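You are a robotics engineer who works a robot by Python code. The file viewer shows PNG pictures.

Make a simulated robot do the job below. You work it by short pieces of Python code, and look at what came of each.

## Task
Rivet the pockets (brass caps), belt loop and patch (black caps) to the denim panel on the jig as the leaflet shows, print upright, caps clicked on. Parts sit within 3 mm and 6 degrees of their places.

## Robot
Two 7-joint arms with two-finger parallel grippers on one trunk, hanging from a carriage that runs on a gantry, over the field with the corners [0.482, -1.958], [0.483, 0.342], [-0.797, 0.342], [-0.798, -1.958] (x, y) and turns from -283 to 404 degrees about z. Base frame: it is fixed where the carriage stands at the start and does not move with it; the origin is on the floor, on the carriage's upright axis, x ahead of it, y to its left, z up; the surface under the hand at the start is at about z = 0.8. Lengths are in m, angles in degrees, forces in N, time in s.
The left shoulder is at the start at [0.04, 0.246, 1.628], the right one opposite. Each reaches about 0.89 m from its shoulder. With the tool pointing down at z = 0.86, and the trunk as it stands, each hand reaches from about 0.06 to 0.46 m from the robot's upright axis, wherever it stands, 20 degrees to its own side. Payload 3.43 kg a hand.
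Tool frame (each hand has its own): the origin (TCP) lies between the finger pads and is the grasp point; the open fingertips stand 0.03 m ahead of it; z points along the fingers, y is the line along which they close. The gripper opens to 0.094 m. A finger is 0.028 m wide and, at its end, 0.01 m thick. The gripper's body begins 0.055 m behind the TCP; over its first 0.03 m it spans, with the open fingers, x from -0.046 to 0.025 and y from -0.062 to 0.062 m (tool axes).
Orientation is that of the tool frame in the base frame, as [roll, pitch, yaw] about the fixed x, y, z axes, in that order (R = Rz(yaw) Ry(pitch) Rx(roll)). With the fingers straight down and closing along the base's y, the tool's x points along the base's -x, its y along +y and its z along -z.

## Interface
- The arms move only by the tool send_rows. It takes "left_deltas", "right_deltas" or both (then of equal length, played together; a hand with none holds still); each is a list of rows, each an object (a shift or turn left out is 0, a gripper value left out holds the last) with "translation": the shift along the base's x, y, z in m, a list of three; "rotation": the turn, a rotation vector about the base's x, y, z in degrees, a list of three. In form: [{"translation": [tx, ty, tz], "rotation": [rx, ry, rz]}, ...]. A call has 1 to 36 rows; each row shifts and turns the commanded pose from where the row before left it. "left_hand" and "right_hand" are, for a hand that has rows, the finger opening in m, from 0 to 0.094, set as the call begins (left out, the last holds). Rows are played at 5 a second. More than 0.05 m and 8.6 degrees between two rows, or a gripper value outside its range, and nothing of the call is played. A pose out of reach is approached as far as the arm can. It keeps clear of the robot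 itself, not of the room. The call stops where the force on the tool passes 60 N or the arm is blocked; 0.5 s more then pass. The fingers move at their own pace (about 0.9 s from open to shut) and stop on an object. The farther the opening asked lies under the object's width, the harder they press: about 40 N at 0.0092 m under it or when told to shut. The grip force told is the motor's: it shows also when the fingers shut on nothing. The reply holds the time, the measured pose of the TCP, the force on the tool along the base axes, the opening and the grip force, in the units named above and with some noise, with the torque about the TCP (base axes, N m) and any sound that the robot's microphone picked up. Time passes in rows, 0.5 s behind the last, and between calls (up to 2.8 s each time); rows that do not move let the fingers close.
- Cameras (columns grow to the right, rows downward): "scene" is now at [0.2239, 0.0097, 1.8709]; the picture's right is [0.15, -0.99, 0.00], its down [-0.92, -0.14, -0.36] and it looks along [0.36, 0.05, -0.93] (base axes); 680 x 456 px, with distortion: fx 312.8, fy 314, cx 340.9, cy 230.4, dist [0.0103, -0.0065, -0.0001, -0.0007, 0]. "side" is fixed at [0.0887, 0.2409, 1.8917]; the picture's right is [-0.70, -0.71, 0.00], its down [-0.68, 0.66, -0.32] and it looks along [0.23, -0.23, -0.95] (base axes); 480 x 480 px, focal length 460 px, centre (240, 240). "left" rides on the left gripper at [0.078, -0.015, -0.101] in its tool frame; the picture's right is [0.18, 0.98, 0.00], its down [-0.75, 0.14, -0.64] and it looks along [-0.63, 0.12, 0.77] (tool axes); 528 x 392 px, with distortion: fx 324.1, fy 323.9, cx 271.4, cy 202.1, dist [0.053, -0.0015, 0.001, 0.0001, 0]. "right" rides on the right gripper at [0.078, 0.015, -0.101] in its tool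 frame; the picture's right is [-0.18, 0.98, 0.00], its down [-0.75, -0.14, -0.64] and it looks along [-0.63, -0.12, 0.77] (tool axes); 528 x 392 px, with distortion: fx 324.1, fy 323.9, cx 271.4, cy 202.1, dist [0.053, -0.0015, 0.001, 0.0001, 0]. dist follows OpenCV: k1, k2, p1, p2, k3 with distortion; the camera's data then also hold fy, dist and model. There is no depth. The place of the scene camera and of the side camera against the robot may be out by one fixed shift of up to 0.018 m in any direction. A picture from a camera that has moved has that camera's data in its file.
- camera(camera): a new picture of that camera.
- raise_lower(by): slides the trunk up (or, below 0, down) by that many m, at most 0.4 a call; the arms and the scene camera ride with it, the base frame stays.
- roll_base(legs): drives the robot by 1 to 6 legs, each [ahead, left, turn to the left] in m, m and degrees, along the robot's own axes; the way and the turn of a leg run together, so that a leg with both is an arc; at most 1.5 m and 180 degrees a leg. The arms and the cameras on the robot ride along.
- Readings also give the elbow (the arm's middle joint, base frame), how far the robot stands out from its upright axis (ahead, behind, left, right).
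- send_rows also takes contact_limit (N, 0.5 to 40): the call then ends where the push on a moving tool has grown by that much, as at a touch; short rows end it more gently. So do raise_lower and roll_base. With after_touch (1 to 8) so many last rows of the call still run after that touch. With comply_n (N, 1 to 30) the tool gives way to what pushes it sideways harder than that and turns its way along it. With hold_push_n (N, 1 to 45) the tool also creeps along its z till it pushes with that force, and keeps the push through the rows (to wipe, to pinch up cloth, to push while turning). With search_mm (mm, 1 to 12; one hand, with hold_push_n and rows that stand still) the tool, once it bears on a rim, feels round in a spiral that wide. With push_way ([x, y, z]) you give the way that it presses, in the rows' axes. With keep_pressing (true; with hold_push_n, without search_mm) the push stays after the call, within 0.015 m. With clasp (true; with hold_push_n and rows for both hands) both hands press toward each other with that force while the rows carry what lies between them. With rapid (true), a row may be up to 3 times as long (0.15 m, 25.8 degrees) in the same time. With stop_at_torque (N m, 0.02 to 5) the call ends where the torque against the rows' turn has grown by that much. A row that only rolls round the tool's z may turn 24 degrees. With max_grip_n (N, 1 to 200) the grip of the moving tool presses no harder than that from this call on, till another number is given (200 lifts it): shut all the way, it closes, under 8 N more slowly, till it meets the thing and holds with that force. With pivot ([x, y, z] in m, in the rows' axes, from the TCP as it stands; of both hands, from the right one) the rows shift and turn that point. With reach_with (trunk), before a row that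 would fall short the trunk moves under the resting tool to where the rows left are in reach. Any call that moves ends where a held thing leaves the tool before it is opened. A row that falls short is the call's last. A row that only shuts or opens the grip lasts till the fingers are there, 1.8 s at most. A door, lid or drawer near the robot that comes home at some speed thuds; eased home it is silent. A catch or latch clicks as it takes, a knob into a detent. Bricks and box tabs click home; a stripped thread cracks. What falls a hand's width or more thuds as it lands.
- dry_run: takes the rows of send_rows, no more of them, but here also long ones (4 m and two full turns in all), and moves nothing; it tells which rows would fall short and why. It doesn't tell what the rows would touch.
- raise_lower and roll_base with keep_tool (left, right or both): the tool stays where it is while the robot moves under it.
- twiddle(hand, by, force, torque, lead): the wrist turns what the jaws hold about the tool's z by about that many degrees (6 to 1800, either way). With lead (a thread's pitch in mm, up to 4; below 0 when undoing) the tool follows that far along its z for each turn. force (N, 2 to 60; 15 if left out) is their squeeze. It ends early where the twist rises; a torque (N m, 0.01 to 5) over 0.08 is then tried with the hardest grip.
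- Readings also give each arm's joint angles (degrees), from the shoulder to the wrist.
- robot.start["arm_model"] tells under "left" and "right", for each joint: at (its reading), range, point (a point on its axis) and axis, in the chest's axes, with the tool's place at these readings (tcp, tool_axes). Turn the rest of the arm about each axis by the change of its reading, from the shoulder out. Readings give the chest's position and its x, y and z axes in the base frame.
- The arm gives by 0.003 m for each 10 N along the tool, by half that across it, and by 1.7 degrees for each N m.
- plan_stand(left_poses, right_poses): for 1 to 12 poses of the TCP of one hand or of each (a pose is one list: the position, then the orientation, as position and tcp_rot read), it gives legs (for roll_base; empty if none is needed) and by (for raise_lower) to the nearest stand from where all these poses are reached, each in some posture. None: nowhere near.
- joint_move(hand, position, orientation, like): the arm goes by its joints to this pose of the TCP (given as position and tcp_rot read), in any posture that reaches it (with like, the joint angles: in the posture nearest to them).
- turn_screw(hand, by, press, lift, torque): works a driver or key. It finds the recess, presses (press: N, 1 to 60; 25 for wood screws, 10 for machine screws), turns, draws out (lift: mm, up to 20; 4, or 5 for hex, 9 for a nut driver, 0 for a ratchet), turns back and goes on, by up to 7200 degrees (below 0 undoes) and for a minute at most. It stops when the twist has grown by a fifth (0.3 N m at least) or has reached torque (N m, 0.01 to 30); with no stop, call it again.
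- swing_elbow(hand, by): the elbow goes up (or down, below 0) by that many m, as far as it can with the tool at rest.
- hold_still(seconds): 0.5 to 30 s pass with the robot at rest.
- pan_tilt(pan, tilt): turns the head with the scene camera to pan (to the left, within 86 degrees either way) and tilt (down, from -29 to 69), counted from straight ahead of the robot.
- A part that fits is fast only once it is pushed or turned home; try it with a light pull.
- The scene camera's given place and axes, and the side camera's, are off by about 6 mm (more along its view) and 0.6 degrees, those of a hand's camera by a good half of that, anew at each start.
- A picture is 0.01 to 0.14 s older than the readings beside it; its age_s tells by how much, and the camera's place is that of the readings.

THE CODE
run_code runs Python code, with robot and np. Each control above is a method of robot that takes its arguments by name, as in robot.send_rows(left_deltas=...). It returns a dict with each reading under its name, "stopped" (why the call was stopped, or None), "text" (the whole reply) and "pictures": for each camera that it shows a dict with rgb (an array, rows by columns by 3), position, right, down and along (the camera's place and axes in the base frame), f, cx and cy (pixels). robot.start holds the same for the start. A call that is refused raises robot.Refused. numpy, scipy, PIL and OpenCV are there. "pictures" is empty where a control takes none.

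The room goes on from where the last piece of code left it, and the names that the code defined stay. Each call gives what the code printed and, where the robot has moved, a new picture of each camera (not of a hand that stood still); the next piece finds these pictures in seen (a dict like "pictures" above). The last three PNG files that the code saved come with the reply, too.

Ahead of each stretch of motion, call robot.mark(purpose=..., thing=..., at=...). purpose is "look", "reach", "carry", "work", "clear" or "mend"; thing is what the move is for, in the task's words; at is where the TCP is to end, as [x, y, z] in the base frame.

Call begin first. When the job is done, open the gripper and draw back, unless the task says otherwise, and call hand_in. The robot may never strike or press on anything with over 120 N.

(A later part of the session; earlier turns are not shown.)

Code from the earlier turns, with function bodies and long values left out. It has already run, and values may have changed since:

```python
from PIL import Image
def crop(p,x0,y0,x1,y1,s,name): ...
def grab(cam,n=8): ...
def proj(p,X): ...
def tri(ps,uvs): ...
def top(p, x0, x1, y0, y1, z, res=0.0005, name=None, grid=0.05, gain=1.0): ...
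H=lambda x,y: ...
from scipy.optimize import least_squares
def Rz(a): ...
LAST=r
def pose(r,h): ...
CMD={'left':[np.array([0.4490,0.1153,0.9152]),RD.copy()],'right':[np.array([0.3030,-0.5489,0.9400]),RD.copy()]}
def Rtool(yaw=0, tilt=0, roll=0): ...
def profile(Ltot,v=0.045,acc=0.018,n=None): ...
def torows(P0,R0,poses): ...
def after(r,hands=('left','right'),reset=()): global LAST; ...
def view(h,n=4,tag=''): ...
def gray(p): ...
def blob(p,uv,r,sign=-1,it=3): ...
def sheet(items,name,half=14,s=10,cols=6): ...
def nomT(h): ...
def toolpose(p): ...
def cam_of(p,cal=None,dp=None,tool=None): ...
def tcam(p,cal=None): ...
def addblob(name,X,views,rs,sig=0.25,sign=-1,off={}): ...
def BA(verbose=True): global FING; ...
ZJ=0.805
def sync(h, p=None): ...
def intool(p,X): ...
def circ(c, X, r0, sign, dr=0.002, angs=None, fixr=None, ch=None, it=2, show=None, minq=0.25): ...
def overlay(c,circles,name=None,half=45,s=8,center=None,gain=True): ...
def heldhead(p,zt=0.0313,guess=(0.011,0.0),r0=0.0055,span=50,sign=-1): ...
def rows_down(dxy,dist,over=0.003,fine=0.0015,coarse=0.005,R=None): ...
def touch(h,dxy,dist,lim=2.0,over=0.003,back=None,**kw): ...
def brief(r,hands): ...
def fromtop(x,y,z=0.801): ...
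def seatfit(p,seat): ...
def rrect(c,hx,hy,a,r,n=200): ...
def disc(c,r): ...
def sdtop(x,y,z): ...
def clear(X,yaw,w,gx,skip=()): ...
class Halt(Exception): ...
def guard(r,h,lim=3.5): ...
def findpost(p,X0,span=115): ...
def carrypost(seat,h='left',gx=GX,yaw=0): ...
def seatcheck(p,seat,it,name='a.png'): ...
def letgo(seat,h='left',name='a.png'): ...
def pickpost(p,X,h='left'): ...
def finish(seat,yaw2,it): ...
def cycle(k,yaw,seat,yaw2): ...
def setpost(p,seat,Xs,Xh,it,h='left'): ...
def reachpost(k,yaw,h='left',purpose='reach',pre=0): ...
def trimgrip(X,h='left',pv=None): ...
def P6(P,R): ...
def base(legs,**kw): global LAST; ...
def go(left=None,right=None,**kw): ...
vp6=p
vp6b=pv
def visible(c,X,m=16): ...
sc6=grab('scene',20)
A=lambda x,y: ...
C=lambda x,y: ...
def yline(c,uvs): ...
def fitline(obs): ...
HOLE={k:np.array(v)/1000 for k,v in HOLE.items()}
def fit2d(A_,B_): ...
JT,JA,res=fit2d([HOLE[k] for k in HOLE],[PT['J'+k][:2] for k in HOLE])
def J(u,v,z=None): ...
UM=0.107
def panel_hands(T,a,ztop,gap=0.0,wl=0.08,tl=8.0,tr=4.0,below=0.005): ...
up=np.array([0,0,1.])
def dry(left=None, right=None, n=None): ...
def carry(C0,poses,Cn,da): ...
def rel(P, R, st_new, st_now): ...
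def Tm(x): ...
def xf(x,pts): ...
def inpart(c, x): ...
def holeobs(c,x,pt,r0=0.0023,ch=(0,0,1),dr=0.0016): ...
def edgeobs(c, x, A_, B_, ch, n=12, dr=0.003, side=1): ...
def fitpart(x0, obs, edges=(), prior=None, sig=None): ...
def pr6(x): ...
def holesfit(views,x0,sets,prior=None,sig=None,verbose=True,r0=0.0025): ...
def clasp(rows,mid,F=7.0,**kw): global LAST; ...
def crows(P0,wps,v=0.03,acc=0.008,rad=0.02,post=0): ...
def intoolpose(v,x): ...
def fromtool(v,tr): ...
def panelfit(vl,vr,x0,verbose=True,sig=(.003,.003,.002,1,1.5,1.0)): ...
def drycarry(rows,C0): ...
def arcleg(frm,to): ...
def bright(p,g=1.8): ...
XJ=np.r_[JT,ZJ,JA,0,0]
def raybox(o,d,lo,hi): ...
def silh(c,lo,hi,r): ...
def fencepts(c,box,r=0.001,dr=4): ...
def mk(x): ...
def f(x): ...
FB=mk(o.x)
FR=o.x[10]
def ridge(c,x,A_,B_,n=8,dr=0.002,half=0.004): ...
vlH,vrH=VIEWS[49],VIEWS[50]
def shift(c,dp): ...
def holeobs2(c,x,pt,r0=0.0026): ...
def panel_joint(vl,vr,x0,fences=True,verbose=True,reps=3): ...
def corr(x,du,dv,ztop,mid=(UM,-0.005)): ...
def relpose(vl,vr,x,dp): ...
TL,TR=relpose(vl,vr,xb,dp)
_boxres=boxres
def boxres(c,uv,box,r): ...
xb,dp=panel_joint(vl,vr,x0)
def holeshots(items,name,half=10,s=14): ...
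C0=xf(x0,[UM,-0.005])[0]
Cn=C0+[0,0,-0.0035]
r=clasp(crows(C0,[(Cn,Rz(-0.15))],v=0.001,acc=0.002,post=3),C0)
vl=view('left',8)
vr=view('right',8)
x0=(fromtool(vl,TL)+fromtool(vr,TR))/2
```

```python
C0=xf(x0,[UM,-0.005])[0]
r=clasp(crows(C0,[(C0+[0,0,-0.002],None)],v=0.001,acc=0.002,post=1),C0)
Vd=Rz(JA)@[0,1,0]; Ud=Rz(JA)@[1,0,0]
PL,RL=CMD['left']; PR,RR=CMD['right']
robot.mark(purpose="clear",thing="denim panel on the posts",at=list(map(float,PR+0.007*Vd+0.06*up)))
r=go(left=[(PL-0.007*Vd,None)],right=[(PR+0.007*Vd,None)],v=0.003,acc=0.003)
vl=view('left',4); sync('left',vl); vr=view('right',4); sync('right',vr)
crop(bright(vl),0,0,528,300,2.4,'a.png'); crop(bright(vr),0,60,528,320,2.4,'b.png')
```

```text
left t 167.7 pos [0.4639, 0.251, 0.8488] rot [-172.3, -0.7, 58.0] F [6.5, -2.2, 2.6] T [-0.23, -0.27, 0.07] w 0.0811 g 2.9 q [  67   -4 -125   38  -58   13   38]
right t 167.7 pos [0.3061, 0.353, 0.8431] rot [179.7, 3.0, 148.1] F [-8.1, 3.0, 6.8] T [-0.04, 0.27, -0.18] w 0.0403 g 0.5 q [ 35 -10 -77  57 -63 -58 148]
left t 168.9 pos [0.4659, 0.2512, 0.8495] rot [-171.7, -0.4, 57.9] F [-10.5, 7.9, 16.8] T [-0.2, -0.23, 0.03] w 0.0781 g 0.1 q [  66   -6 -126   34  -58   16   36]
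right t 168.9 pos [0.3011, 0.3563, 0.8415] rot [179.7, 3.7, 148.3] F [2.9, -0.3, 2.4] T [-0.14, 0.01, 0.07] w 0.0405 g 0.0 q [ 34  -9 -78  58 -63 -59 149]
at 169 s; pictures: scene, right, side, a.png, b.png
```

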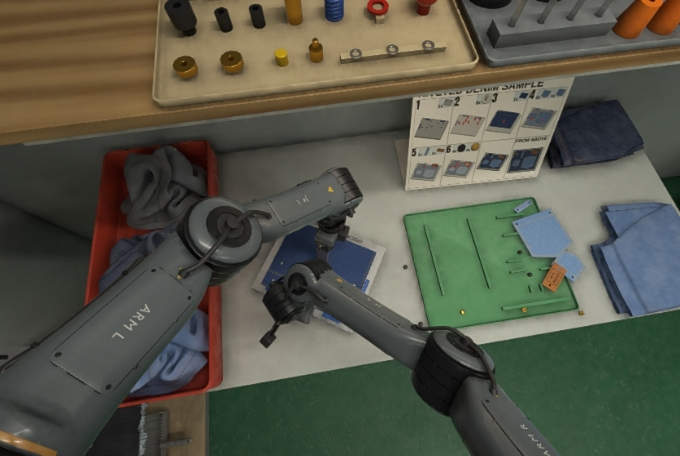

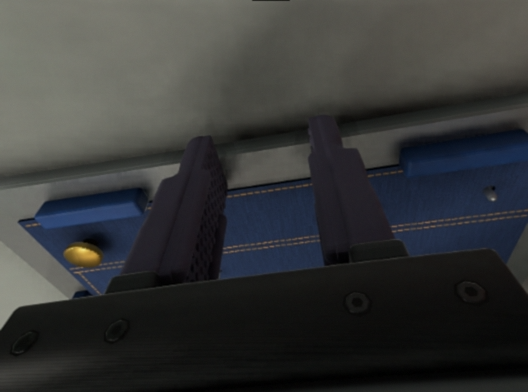

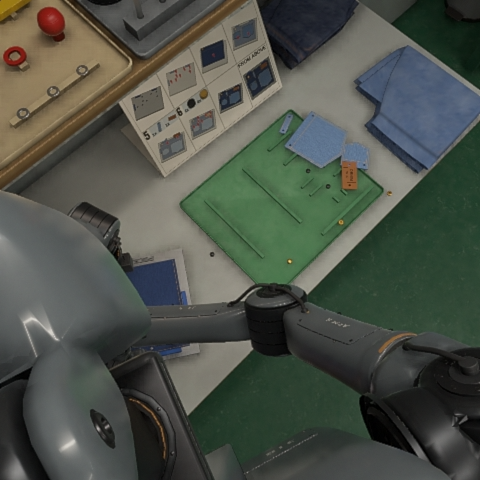

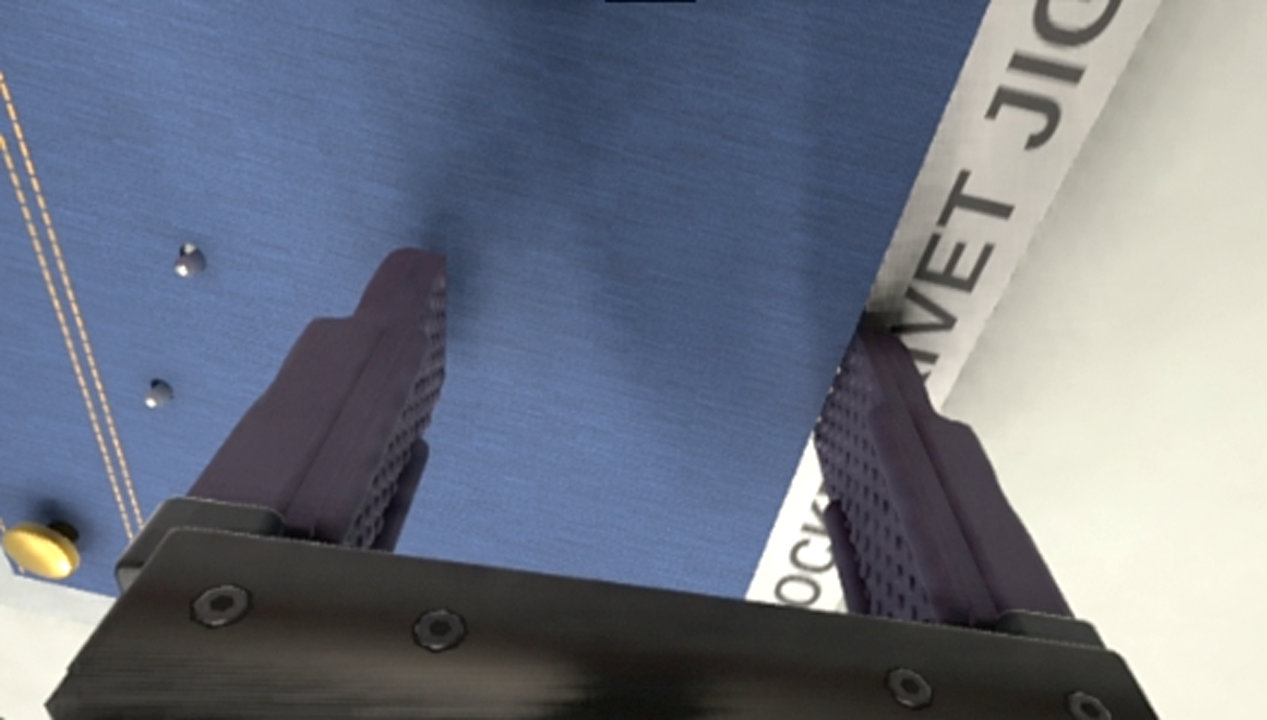

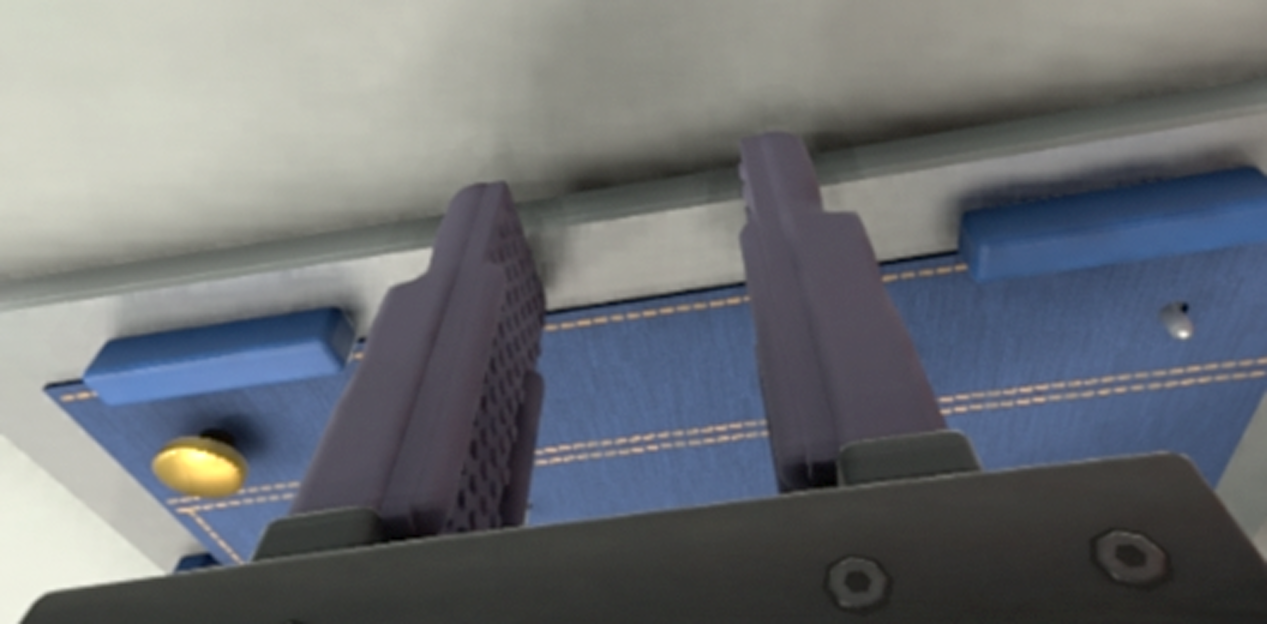

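```python
PL,RL=CMD['left']; PR,RR=CMD['right']
r=go(left=[(PL+0.06*up,None)],right=[(PR+0.06*up,None)],v=0.02,acc=0.006)
for h in ('left','right'): CMD[h]=list(pose(r,h))
vl=view('left',6); sync('left',vl); vr=view('right',6); sync('right',vr)
crop(bright(vl),0,0,528,300,2.4,'a.png'); crop(bright(vr),0,40,528,300,2.4,'b.png')
xP=np.r_[JT,ZJ+0.0018,JA,0,0]
ims=[overlay(cam_of(v),[(J(*HOLE[k],ZJ+0.0018),0.0026)],half=12,s=6) for v in (vl,vr) for k in HOLE if 0<proj(cam_of(v),J(*HOLE[k]))[0][0]<528 or True]
Image.fromarray(np.vstack([np.hstack(ims[:8]),np.hstack(ims[8:])])).save('c.png')
```

```text
left t 170.8 pos [0.4668, 0.2491, 0.9067] rot [-171.6, -0.5, 57.9] F [0.2, 0.0, 0.7] T [-0.02, 0.01, 0.0] w 0.0802 g 0.1 q [  74    1 -120   51  -63   10   41]
right t 170.8 pos [0.302, 0.3559, 0.9009] rot [179.4, 3.5, 148.1] F [-0.2, 0.0, -0.2] T [-0.01, 0.02, 0.01] w 0.0405 g 0.0 q [ 26 -11 -58  66 -79 -77 151]
code15:21: RuntimeWarning: invalid value encountered in divide
  if gain: im=255*np.clip(im/np.percentile(im,99.5),0,1)**0.7
code15:22: RuntimeWarning: invalid value encountered in cast
  im=cv2.resize(im.astype(np.uint8),None,fx=s,fy=s,interpolation=cv2.INTER_CUBIC)
Traceback (most recent call last):
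  File "code63", line 8, in <module>
    ims=[overlay(cam_of(v),[(J(*HOLE[k],ZJ+0.0018),0.0026)],half=12,s=6) for v in (vl,vr) for k in HOLE if 0<proj(cam_of(v),J(*HOLE[k]))[0][0]<528 or True]
         ~~~~~~~^^^^^^^^^^^^^^^^^^^^^^^^^^^^^^^^^^^^^^^^^^^^^^^^^^^^^^^^
  File "code15", line 21, in overlay
    if gain: im=255*np.clip(im/np.percentile(im,99.5),0,1)**0.7
                               ~~~~~~~~~~~~~^^^^^^^^^
IndexError: index -1 is out of bounds for axis 0 with size 0
at 171 s; pictures: scene, right, left, side, a.png, b.png
```

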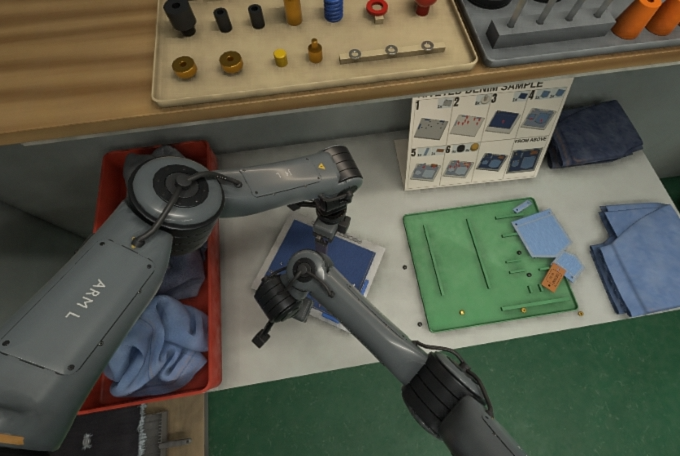

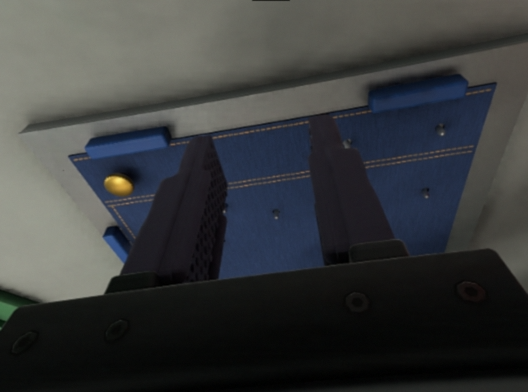

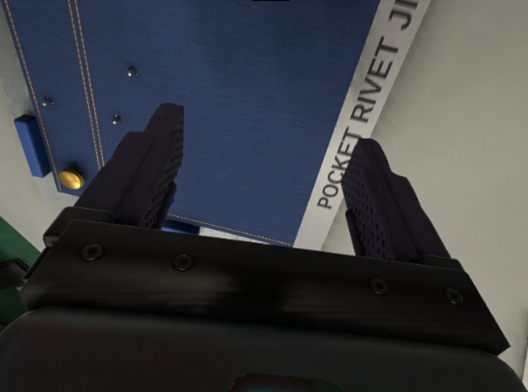

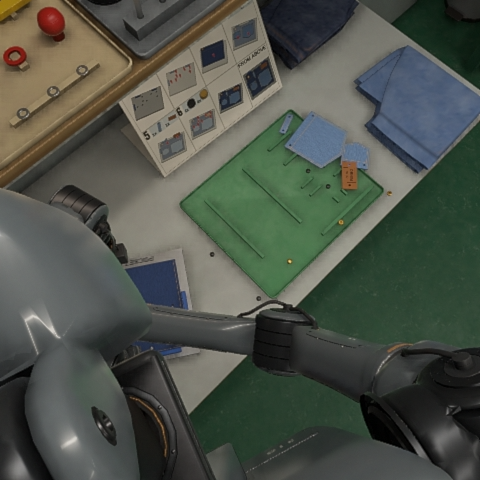

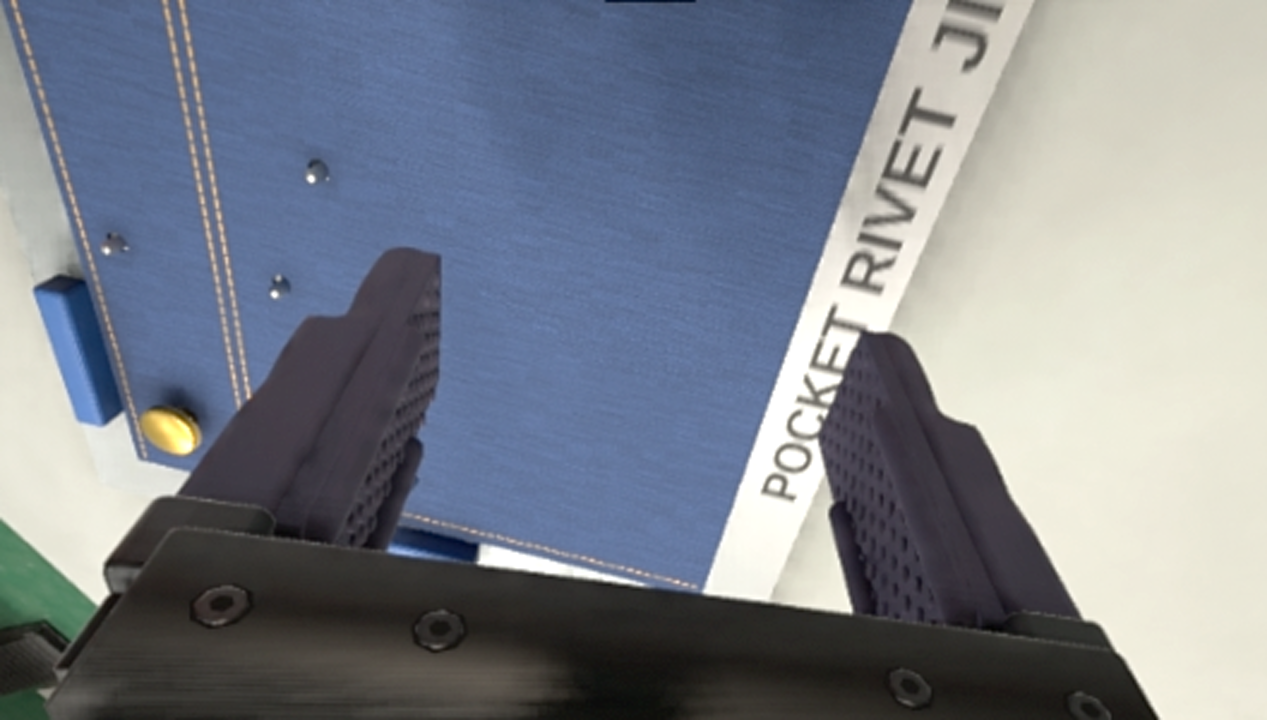

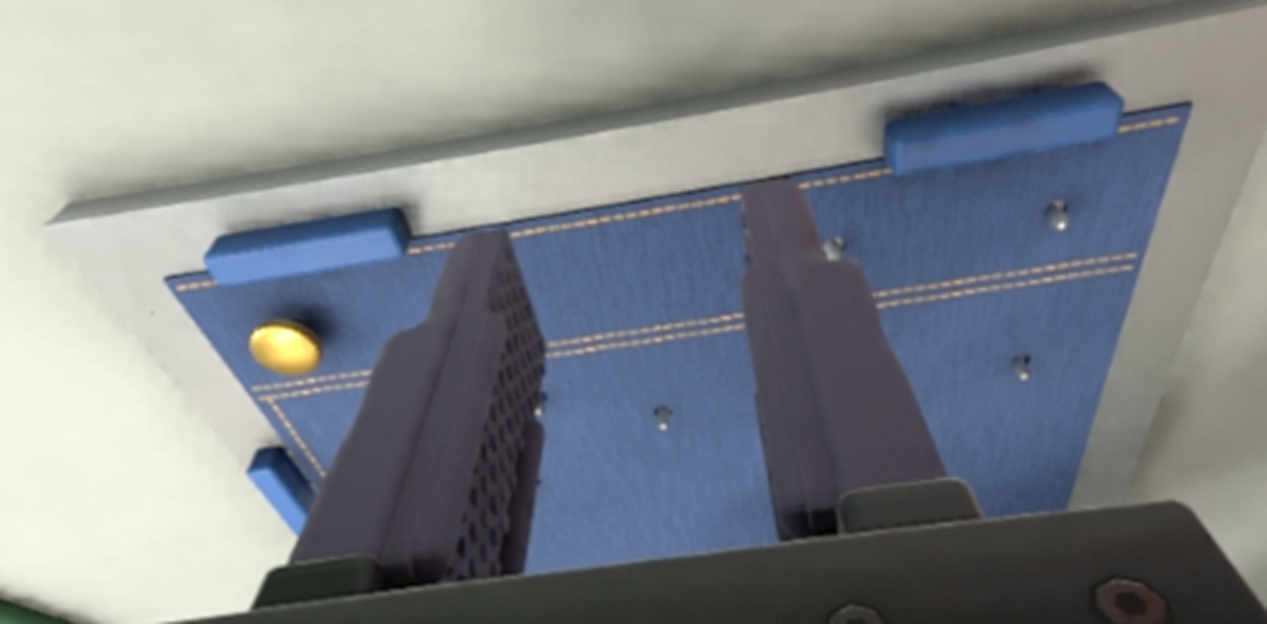

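```python
def jigfit(v,x0=None,keys=('TL','TR','SD')):
    x=np.array(XJ if x0 is None else x0); c=cam_of(v)
    for dr in (5,2.5):
        D=[(k,fencepts(inpart(c,x),FB[k],FR,dr)) for k in keys]; D=[d for d in D if len(d[1])>8]
        def f(y): return np.r_[np.concatenate([boxres(inpart(c,np.r_[y[:4],0,0]),uv,FB[k],FR) for k,uv in D])/0.0004,(y-XJ[:4])/[.003,.003,.0007,.5]]
        o=least_squares(f,x[:4],x_scale=[.001]*3+[.1],loss='cauchy',max_nfev=10); x=np.r_[o.x,0,0]
    return x,[(k,len(u)) for k,u in D]
for v in (vl,vr):
    x,n=jigfit(v); print(v['hand'],pr6(x),n)
print(pr6(XJ))
vjl,vjr=vl,vr
sd7=grab('side',20); sd7['cam']='side'
a=top(cam_of(sc6),0.23,0.54,-0.47,-0.26,0.813,0.0003,None,grid=0.02)
b=top(cam_of(sd7),0.23,0.54,-0.47,-0.26,0.813,0.0003,None,grid=0.02)
Image.fromarray(np.hstack([a,b])).save('a.png')
a=top(cam_of(vp6),0.24,0.40,-0.47,-0.31,0.813,0.00025,None,grid=0.02,gain=1.4)
b=top(cam_of(vp6b),0.24,0.40,-0.47,-0.31,0.813,0.00025,None,grid=0.02,gain=1.4)
Image.fromarray(np.hstack([a,b])).save('b.png')
```

```text
left [0.3443 0.2008 0.8112 | 57.12 0.00 0.00] [('TL', 57)]
right [0.3452 0.2000 0.8116 | 57.51 0.00 0.00] [('TL', 43), ('TR', 9), ('SD', 20)]
[0.3447 0.2011 0.8110 | 57.43 0.00 0.00]
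at 171 s; pictures: a.png, b.png
```

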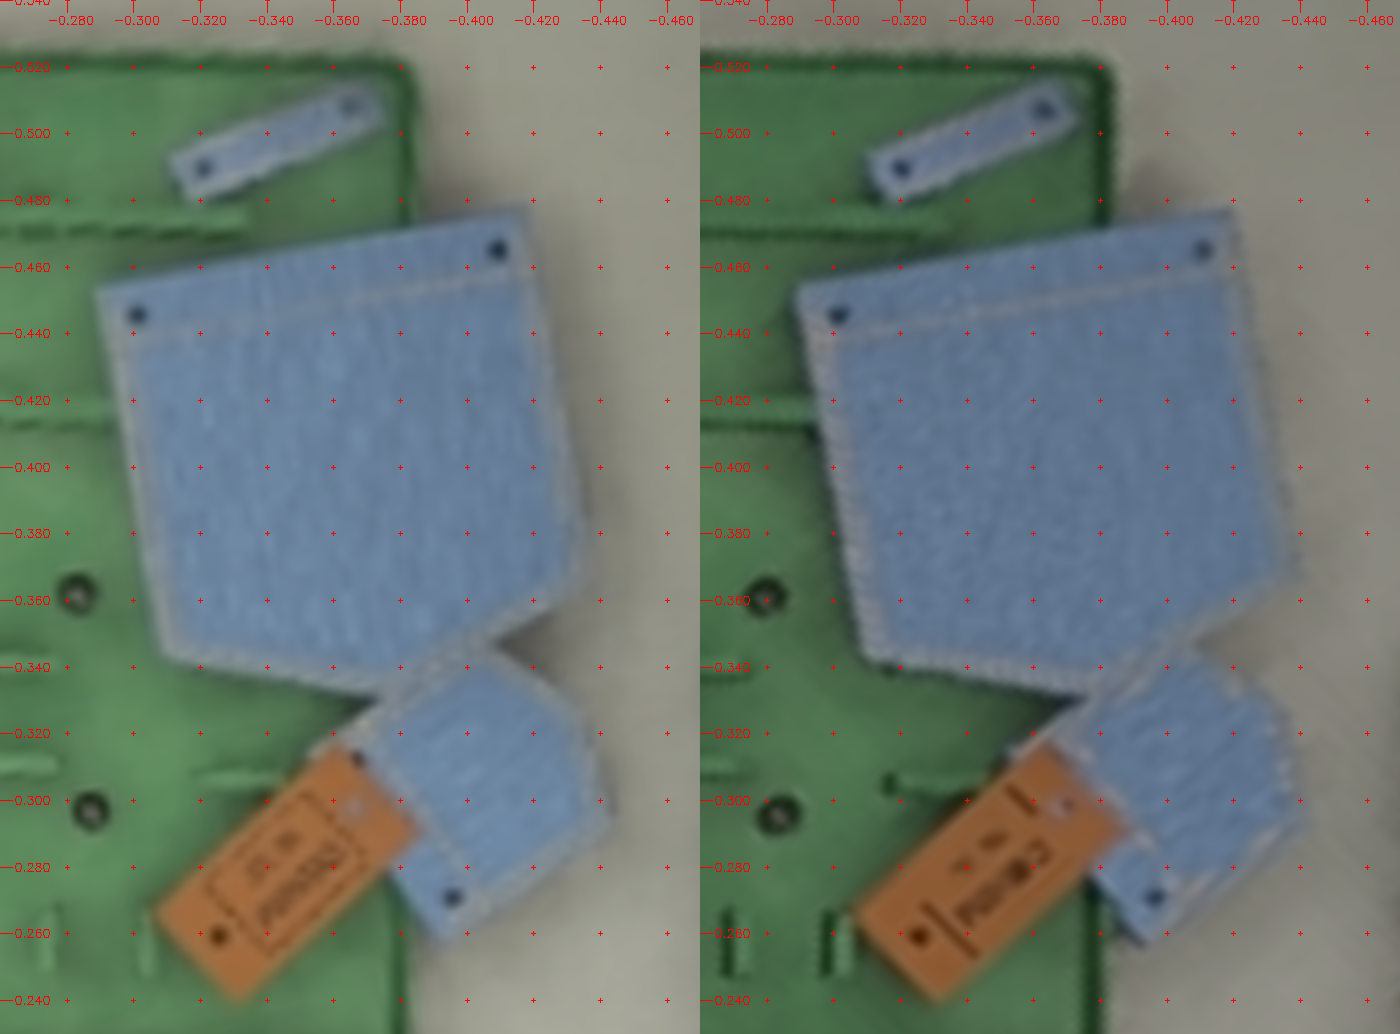

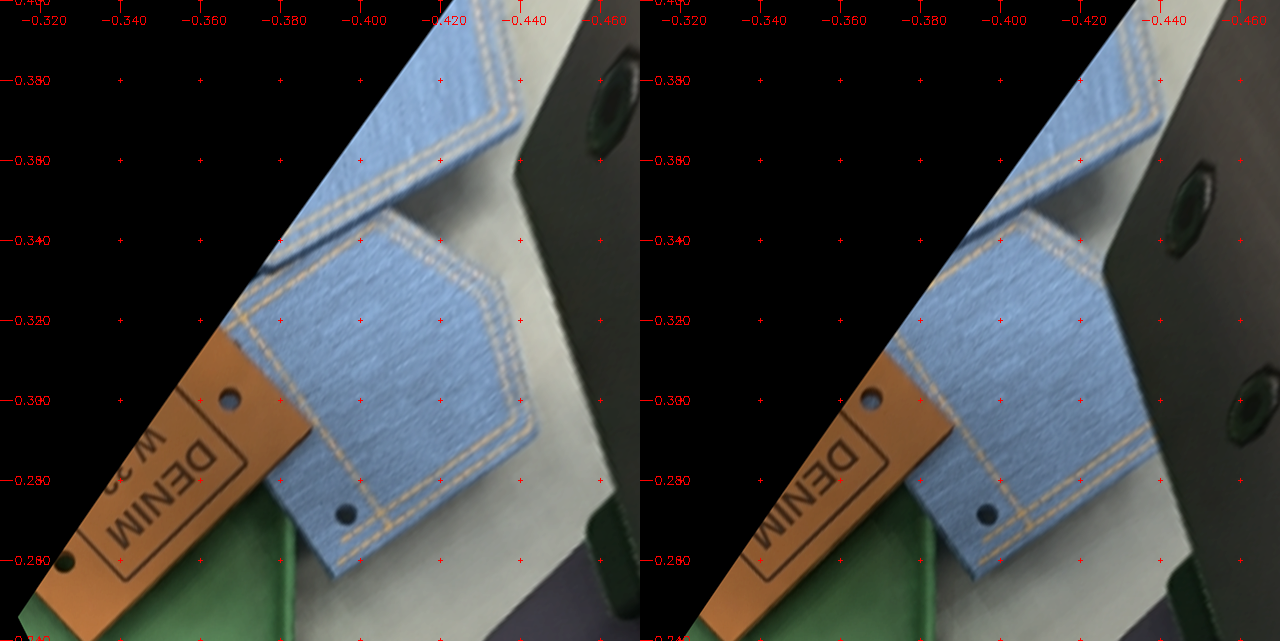

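```python
KH={'k1':np.array([0,0.]),'k2':np.array([0.110,0])}; HOLE.update(KH)
kT,kA,res=fit2d([KH['k1'],KH['k2']],[(0.4455,-0.3015),(0.465,-0.410)]); print(kT,kA,res)
for cn in ((0.454,-0.2885),(0.4775,-0.4185),(0.3685,-0.4395),(0.331,-0.3775),(0.3425,-0.3085)): print(np.round(Rz(-kA)[:2,:2]@(np.array(cn)-kT)*1000,1))
KO=np.array([(-0.011,0.011),(0.121,0.011),(0.121,-0.101),(0.055,-0.124),(-0.011,-0.101)])
def pocket_hands(x,gap=0.0,below=0.0045,wr=0.05,tr=12.0,tl=4.0,ut=0.057,s=0.037):
    t,M=Tm(x); M=Rz(x[3])
    Rl=Rtool(x[3]+90-180,tl); Pl=xf(x,[ut,KO[0,1]+gap])[0]-Rl@[-0.0138,0,0.030-below]
    d=KO[4]-KO[3]; d=d/np.linalg.norm(d); n=np.array([-d[1],d[0]])   # outward normal of the lower left edge
    if n[1]>0: n=-n
    na=x[3]+np.degrees(np.arctan2(n[1],n[0]))
    Rr=Rtool(na-90,0,-tr)   # tool y = n
    Pr=xf(x,KO[3]+d*s+n*gap)[0]-Rr@[0,wr/2,0.030-below]
    return (Pl,Rl),(Pr,Rr)
xk=np.r_[kT,0.813,kA,0,0]
(Pl,Rl),(Pr,Rr)=pocket_hands(xk,0.003); print(Pl,Rl.round(2),Pr,Rr.round(2))
now=LAST['robot x, y, heading']; STK=(-0.01,-0.35,0.0)
def R2(P,R,st): return rel(P,R,st,now)
wl=[R2(Pl+0.05*up,Rl,STK),R2(Pl+0.02*up,Rl,STK),R2(Pl,Rl,STK)]
wr=[R2((Pr+np.array([0.30,-0.224,0.84]))/2+0.06*up,Rtool(35),STK),R2(Pr+0.02*up,Rr,STK),R2(Pr,Rr,STK)]
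print(dry(wl,wr))
KC=np.array([0.042,-0.050]); C0=xf(xk,KC)[0]; xkT=np.r_[J(0.100,0.025,0.8147),JA,0,0]; C1=xf(xkT,KC)[0]; print(C0,C1)
for stn in ((0.03,0.31,0),(0.03,0.25,10),(0.05,0.2,15)):
    Cn,B=rel(C1,np.eye(3),stn,STK); da=(JA-kA)-stn[2]; L=list(wl);R_=list(wr)
    for f_,dz in ((0,0.04),(0.2,0.05),(0.4,0.05),(0.6,0.05),(0.8,0.05),(1,0.03),(1,0)):
        (a,b)=carry(C0,[(Pl,Rl),(Pr,Rr)],C0+(Cn-C0)*f_+dz*up,da*f_); L.append(R2(*a,STK)); R_.append(R2(*b,STK))
    print(stn,np.round(Cn,3),da); print(dry(L,R_))
```

```text
[ 0.44552108 -0.30161731] -79.81137199154651 [[ 0.02 -0.12]
 [-0.02  0.12]]
[-11.4  10.7]
[120.7  10.8]
[ 122.1 -100.2]
[  54.4 -126.1]
[ -11.4 -102.6]
[ 0.48468305 -0.35249223  0.83747524] [[ 0.98  0.18 -0.07]
 [ 0.18 -0.98 -0.01]
 [-0.07  0.   -1.  ]] [ 0.35496082 -0.34367566  0.84314056] [[-0.16 -0.97  0.21]
 [-0.99  0.15 -0.03]
 [ 0.   -0.21 -0.98]]
every row is in reach
[ 0.4037389  -0.35179947  0.813     ] [0.44225389 0.30726957 0.8147    ]
(0.03, 0.31, 0) [ 0.402 -0.353  0.815] 137.24032689047309
every row is in reach
(0.03, 0.25, 10) [ 0.406 -0.365  0.815] 127.24032689047309
every row is in reach
(0.05, 0.2, 15) [ 0.397 -0.348  0.815] 122.24032689047309
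every row is in reach
at 171 s; pictures: scene, side
```

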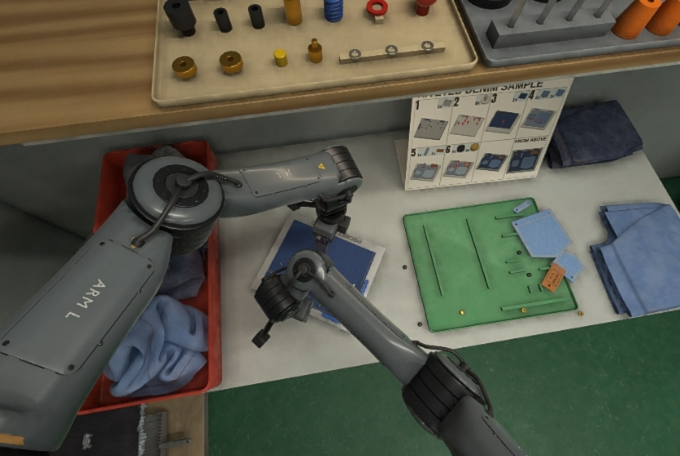

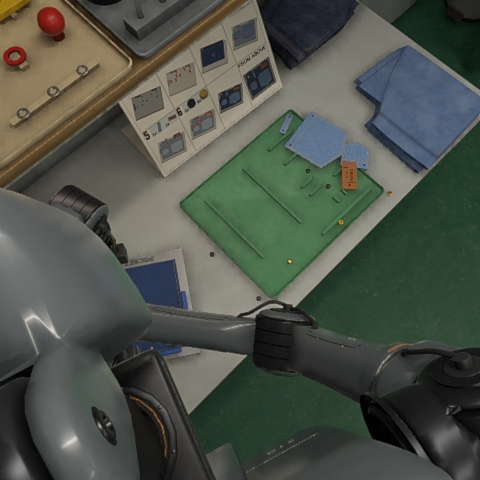

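```python
robot.mark(purpose="reach",thing="large pocket (both hands)",at=list(map(float,Pl)))
r=base([arcleg(np.array(LAST['robot x, y, heading']),STK)]); print(r['left_elbow'],r['right_elbow'])
vl=view('left',4); sync('left',vl); vr=view('right',4); sync('right',vr); vlK0,vrK0=vl,vr
r=go(left=[(Pl+0.04*up,Rl),(Pl+0.02*up,Rl)],right=[(Pr+0.04*up,Rr),(Pr+0.02*up,Rr)],lw=0.006,rw=0.05,rad=0.015); guard(r,'left'); guard(r,'right')
print(r['left_elbow'],r['right_elbow'])
vl=view('left',6); sync('left',vl); vr=view('right',6); sync('right',vr); vlK1,vrK1=vl,vr
crop(bright(vl,1.4),0,0,528,300,2.4,'a.png'); crop(bright(vr,1.4),0,0,528,300,2.4,'b.png')
```

```text
left t 175.7 pos [0.4896, -0.2728, 0.9064] rot [-171.6, -0.6, 75.5] F [-1.1, 0.0, 0.6] T [0.02, 0.01, 0.0] w 0.0802 g 0.0 q [  74    1 -120   51  -63   10   41]
right t 175.7 pos [0.2984, -0.2202, 0.8998] rot [179.5, 3.5, 165.6] F [-0.4, 0.1, 0.1] T [0.02, -0.03, 0.0] w 0.0405 g 0.1 q [ 31 -10 -65  65 -82 -69 159]
[-0.0145, -0.3473, -0.6] [-0.0186, -0.345, 1.4323]
[0.3446, -0.1218, 1.3281] [0.2005, -0.5031, 1.1584]
left t 179.2 pos [0.4839, -0.3522, 0.8575] rot [179.9, 3.8, 10.2] F [-0.6, 0.2, -0.9] T [-0.03, 0.02, -0.01] w 0.0325 g 0.4 q [  66  -13 -127   34  -54   14  -22]
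right t 179.2 pos [0.3558, -0.3434, 0.8619] rot [-168.0, 0.1, -98.9] F [0.1, 0.2, -0.2] T [0.02, 0.0, 0.0] w 0.0504 g 0.1 q [ 46  10 -91  80 -64 -52  67]
[0.3136, -0.2022, 1.2885] [0.2651, -0.6216, 1.2007]
at 181 s; pictures: scene, right, left, side, a.png, b.png
```

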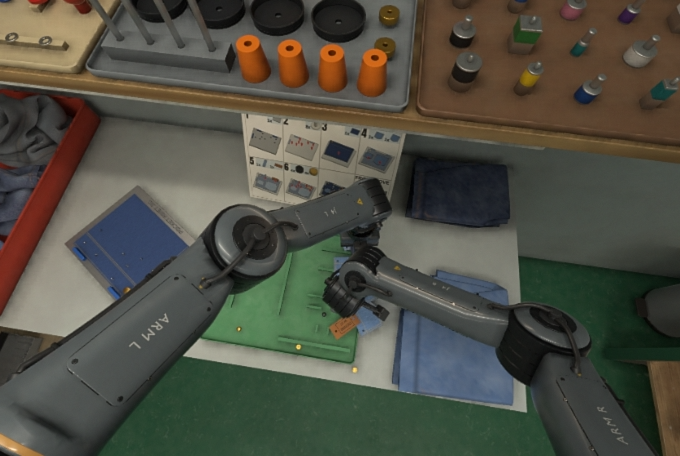

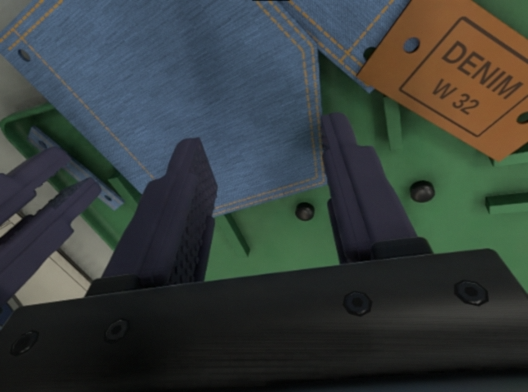

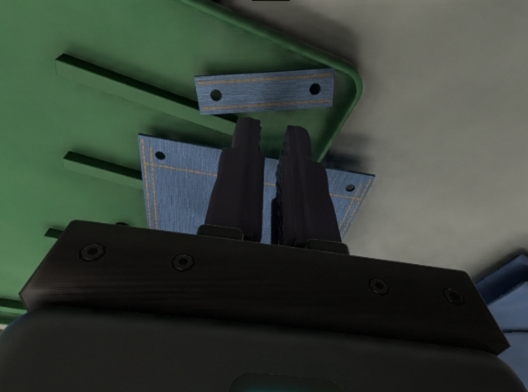

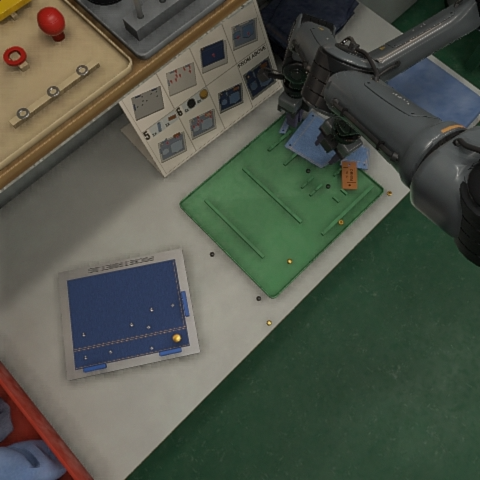

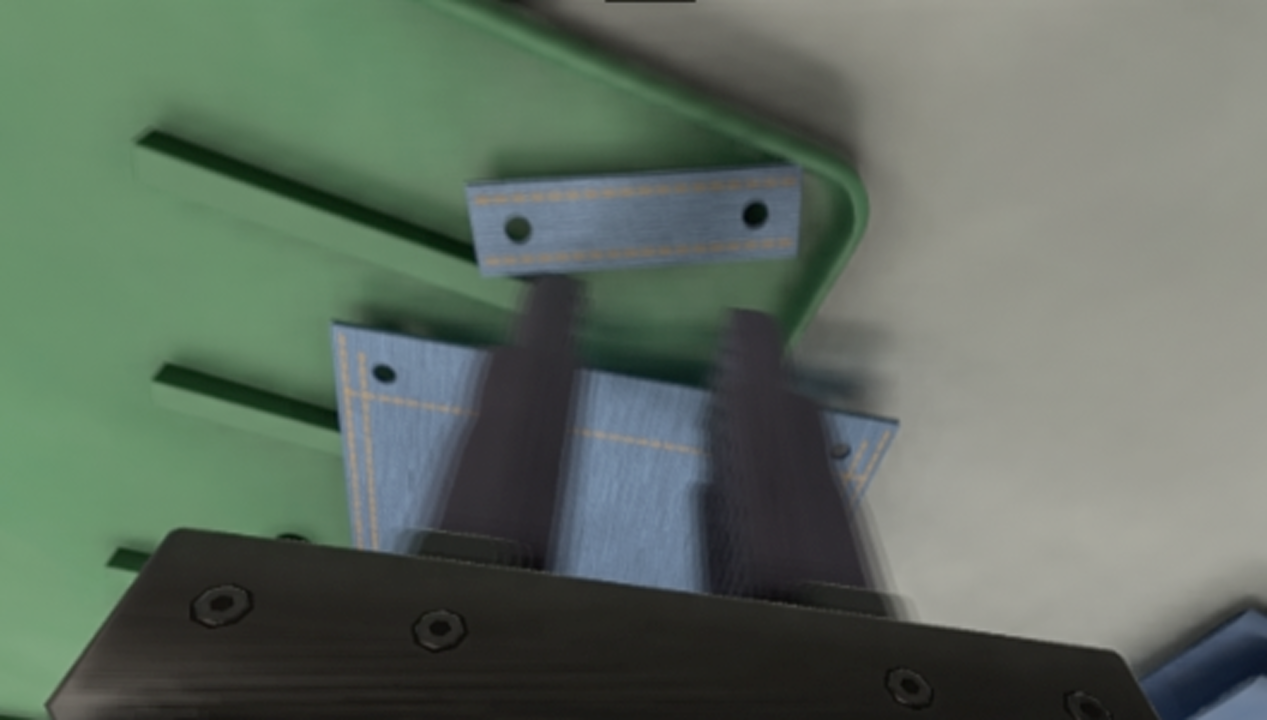

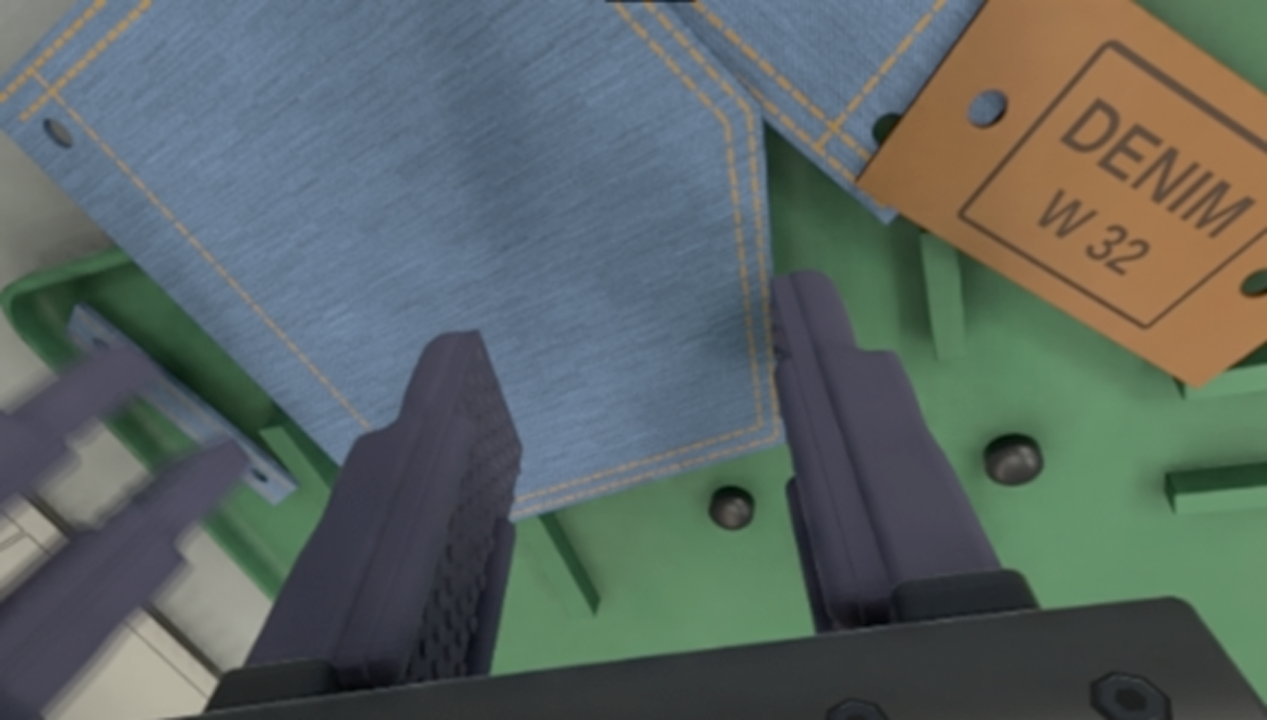

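```python
vl=view('left',6); vr=view('right',6); vlK1,vrK1=vl,vr; vl['w']=0.006
crop(bright(vlK0,1.4),0,0,528,300,2.4,'a.png'); crop(bright(vrK0,1.4),0,0,528,300,2.4,'b.png')
cl,cr=cam_of(vl),cam_of(vr)
def hb(v,uv,r=7): return blob(v,uv,r)
k2=tri([cl,cr],[hb(vl,(350,188),6),hb(vr,(24,55),9)]); print('k2',k2)
print('k1',tri([cl,cam_of(vrH)],[hb(vl,(160,155),7),hb(vrH,(12,43),11)]))
print('loop1',tri([cl,cr],[hb(vl,(215.5,95),8),H(260,476)]))
print('loop2',tri([cl,cr],[hb(vl,(314.5,89),8),H(103,345)]))
Image.fromarray(np.hstack([overlay(cl,[],center=(265,110),half=90,s=3),overlay(cr,[],center=(75,170),half=90,s=3)])).save('c.png')
```

```text
k2 (array([ 0.46511605, -0.41019101,  0.81481989]), [array([-0.1, -0. ]), array([-0.2, -0.1])])
k1 (array([ 0.44558555, -0.30211054,  0.8121805 ]), [array([0.3, 0.1]), array([0.3, 0.4])])
loop1 (array([ 0.49057655, -0.32208424,  0.810998  ]), [array([-0.6,  0. ]), array([-0.3, -0.3])])
loop2 (array([ 0.50919601, -0.36640641,  0.80697182]), [array([0., 0.]), array([0., 0.])])
at 181 s; pictures: a.png, b.png, c.png
```

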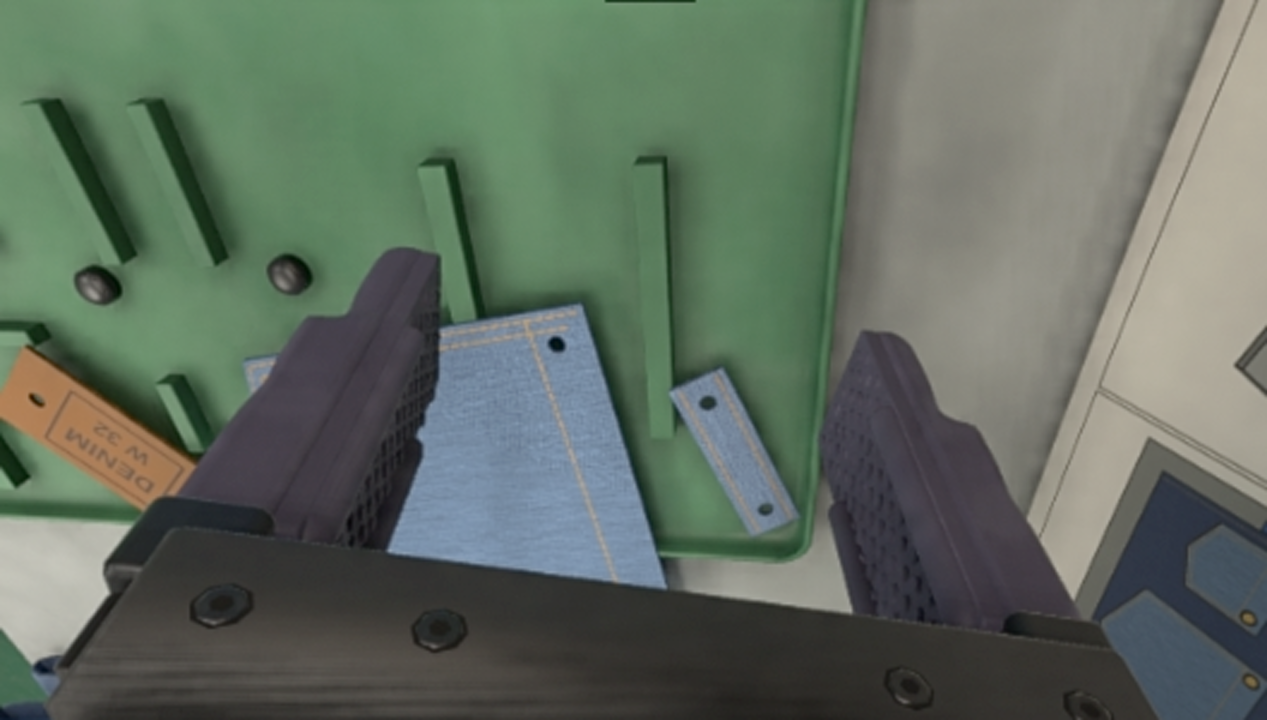

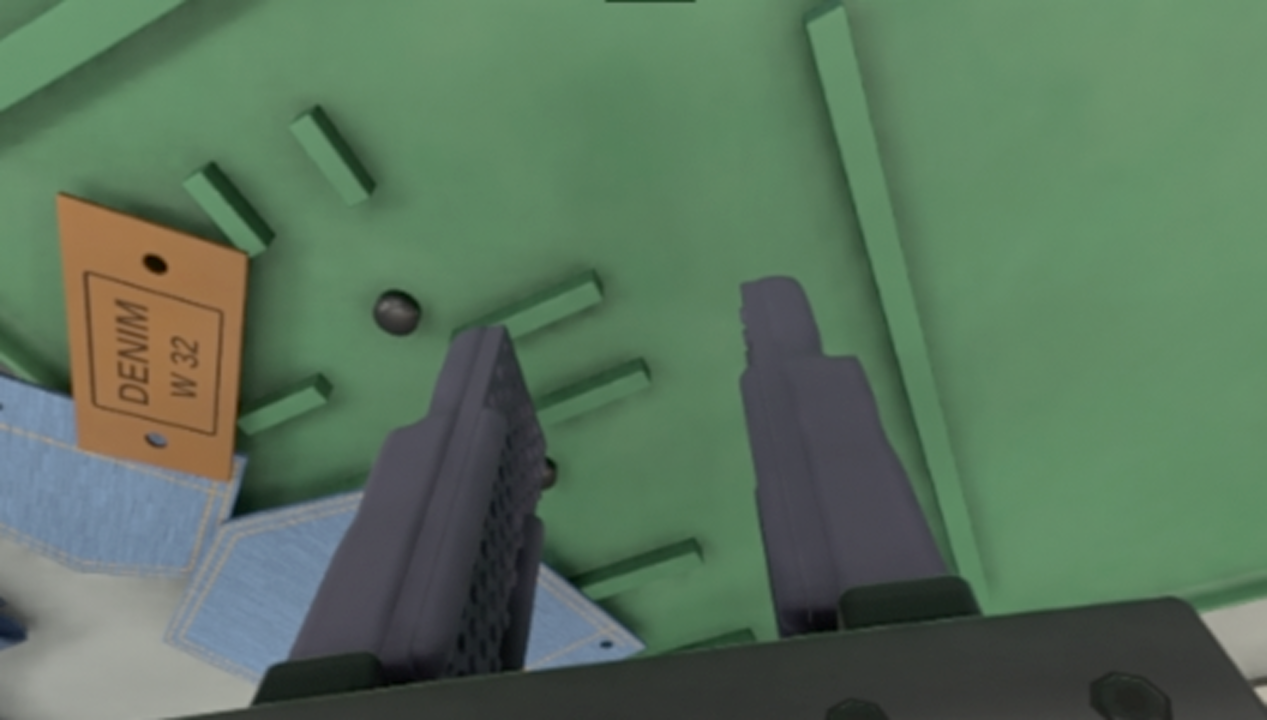

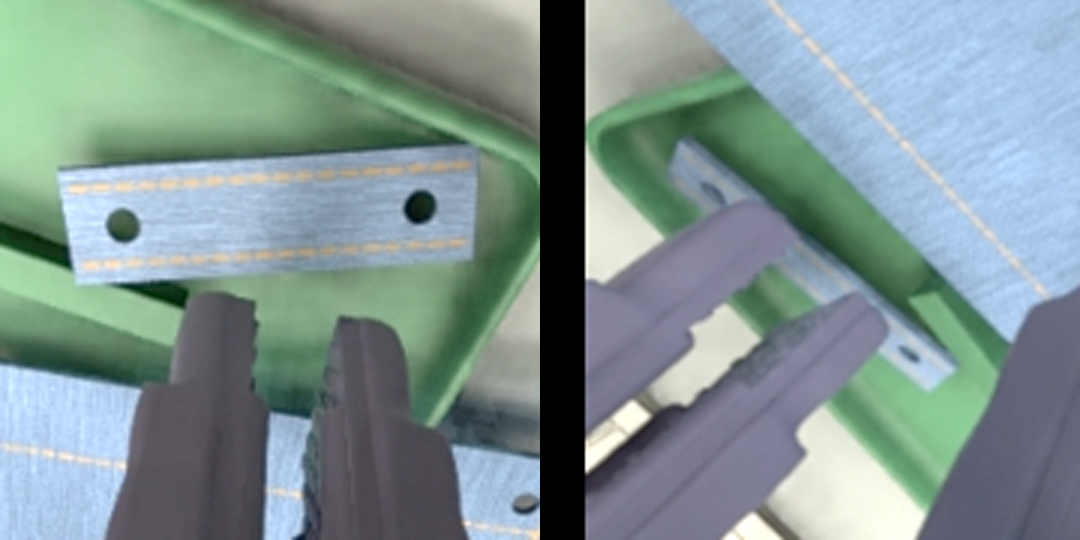

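```python
cl0,cr0=cam_of(vlK0),cam_of(vrK0); cH=cam_of(vrH)
PTS={'TL':([cl,cl0,cH,cr0],[np.array([138.3,134.2]),H(582,305),H(71,198),H(646,648)]),
'BL':([cr,cl0],[H(786,443),H(245,359)]),
'tip':([cr,cr0,cam_of(vp6)],[H(762,117),H(221,521),proj(cam_of(vp6),[0.3325,-0.3775,0.813])[0]]),
'BR':([cr0,cam_of(vp6),cam_of(vp6b)],[H(165,640),proj(cam_of(vp6),[0.3695,-0.4405,0.813])[0],proj(cam_of(vp6b),[0.3690,-0.4405,0.813])[0]])}
ob=[(cl,KH['k1'],hb(vl,(160,155),7),.3),(cl,KH['k2'],hb(vl,(350,188),6),.4),(cr,KH['k2'],hb(vr,(24,55),9),.5),(cH,KH['k1'],hb(vrH,(12,43),11),.5),(cl0,KH['k1'],hb(vlK0,H(557,344),6),.3),(cr0,KH['k1'],hb(vrK0,H(606,645),4),.5)]
T3={}
for k,(cs_,uv) in PTS.items():
    X,e=tri(cs_,uv); T3[k]=X; print(k,np.round(X,4),e)
xk,sd,res=fitpart(np.r_[kT,0.812,kA,0,-1.2],ob,prior=np.r_[kT,0.812,kA,0,-1.2],sig=np.array([.01,.01,.01,3,.3,3])); print(pr6(xk),np.round(res,1))
t_,R_=Tm(xk)
for k,X in T3.items(): print(k,np.round(R_.T@(X-t_)*1000,1))
Image.fromarray(np.hstack([top(inpart(c,xk),-0.025,0.135,-0.14,0.045,0,0.0004,None,grid=0.01,gain=1.3) for c in (cl,cr,cr0)])).save('a.png')
top(cl,0.44,0.54,-0.41,-0.29,0.811,0.00015,'b.png',grid=0.01,gain=1.5)
```

```text
TL [ 0.4548 -0.2898  0.8116] [array([ 0.2, -0.2]), array([-0.6,  0.2]), array([-1.5, -0.3]), array([ 0.5, -0.4])]
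BL [ 0.3431 -0.3083  0.8131] [array([-0.1, -0.1]), array([-0.1, -0.1])]
tip [ 0.3298 -0.3768  0.8156] [array([ 2.7, -2.6]), array([1.4, 0.7]), array([0.6, 0.3])]
BR [ 0.3653 -0.4387  0.8158] [array([ 0.2, -0.5]), array([-0.3,  0. ]), array([0.5, 0.7])]
[0.4457 -0.3021 0.8121 | -79.83 0.00 -1.37] [ 0.8 -0.5  0.  -0.1 -0.5 -0.9  0.8  1.2 -1.2  0.9  1.8  0.1  0.  -0.
  0.  -0.   0.  -0.1]
TL [-10.5  11.2  -0.3]
BL [ -12.  -102.1    1.3]
tip [  53.2 -127.2    2.2]
BR [ 120.3 -103.3    0.8]
at 181 s; pictures: a.png, b.png
```

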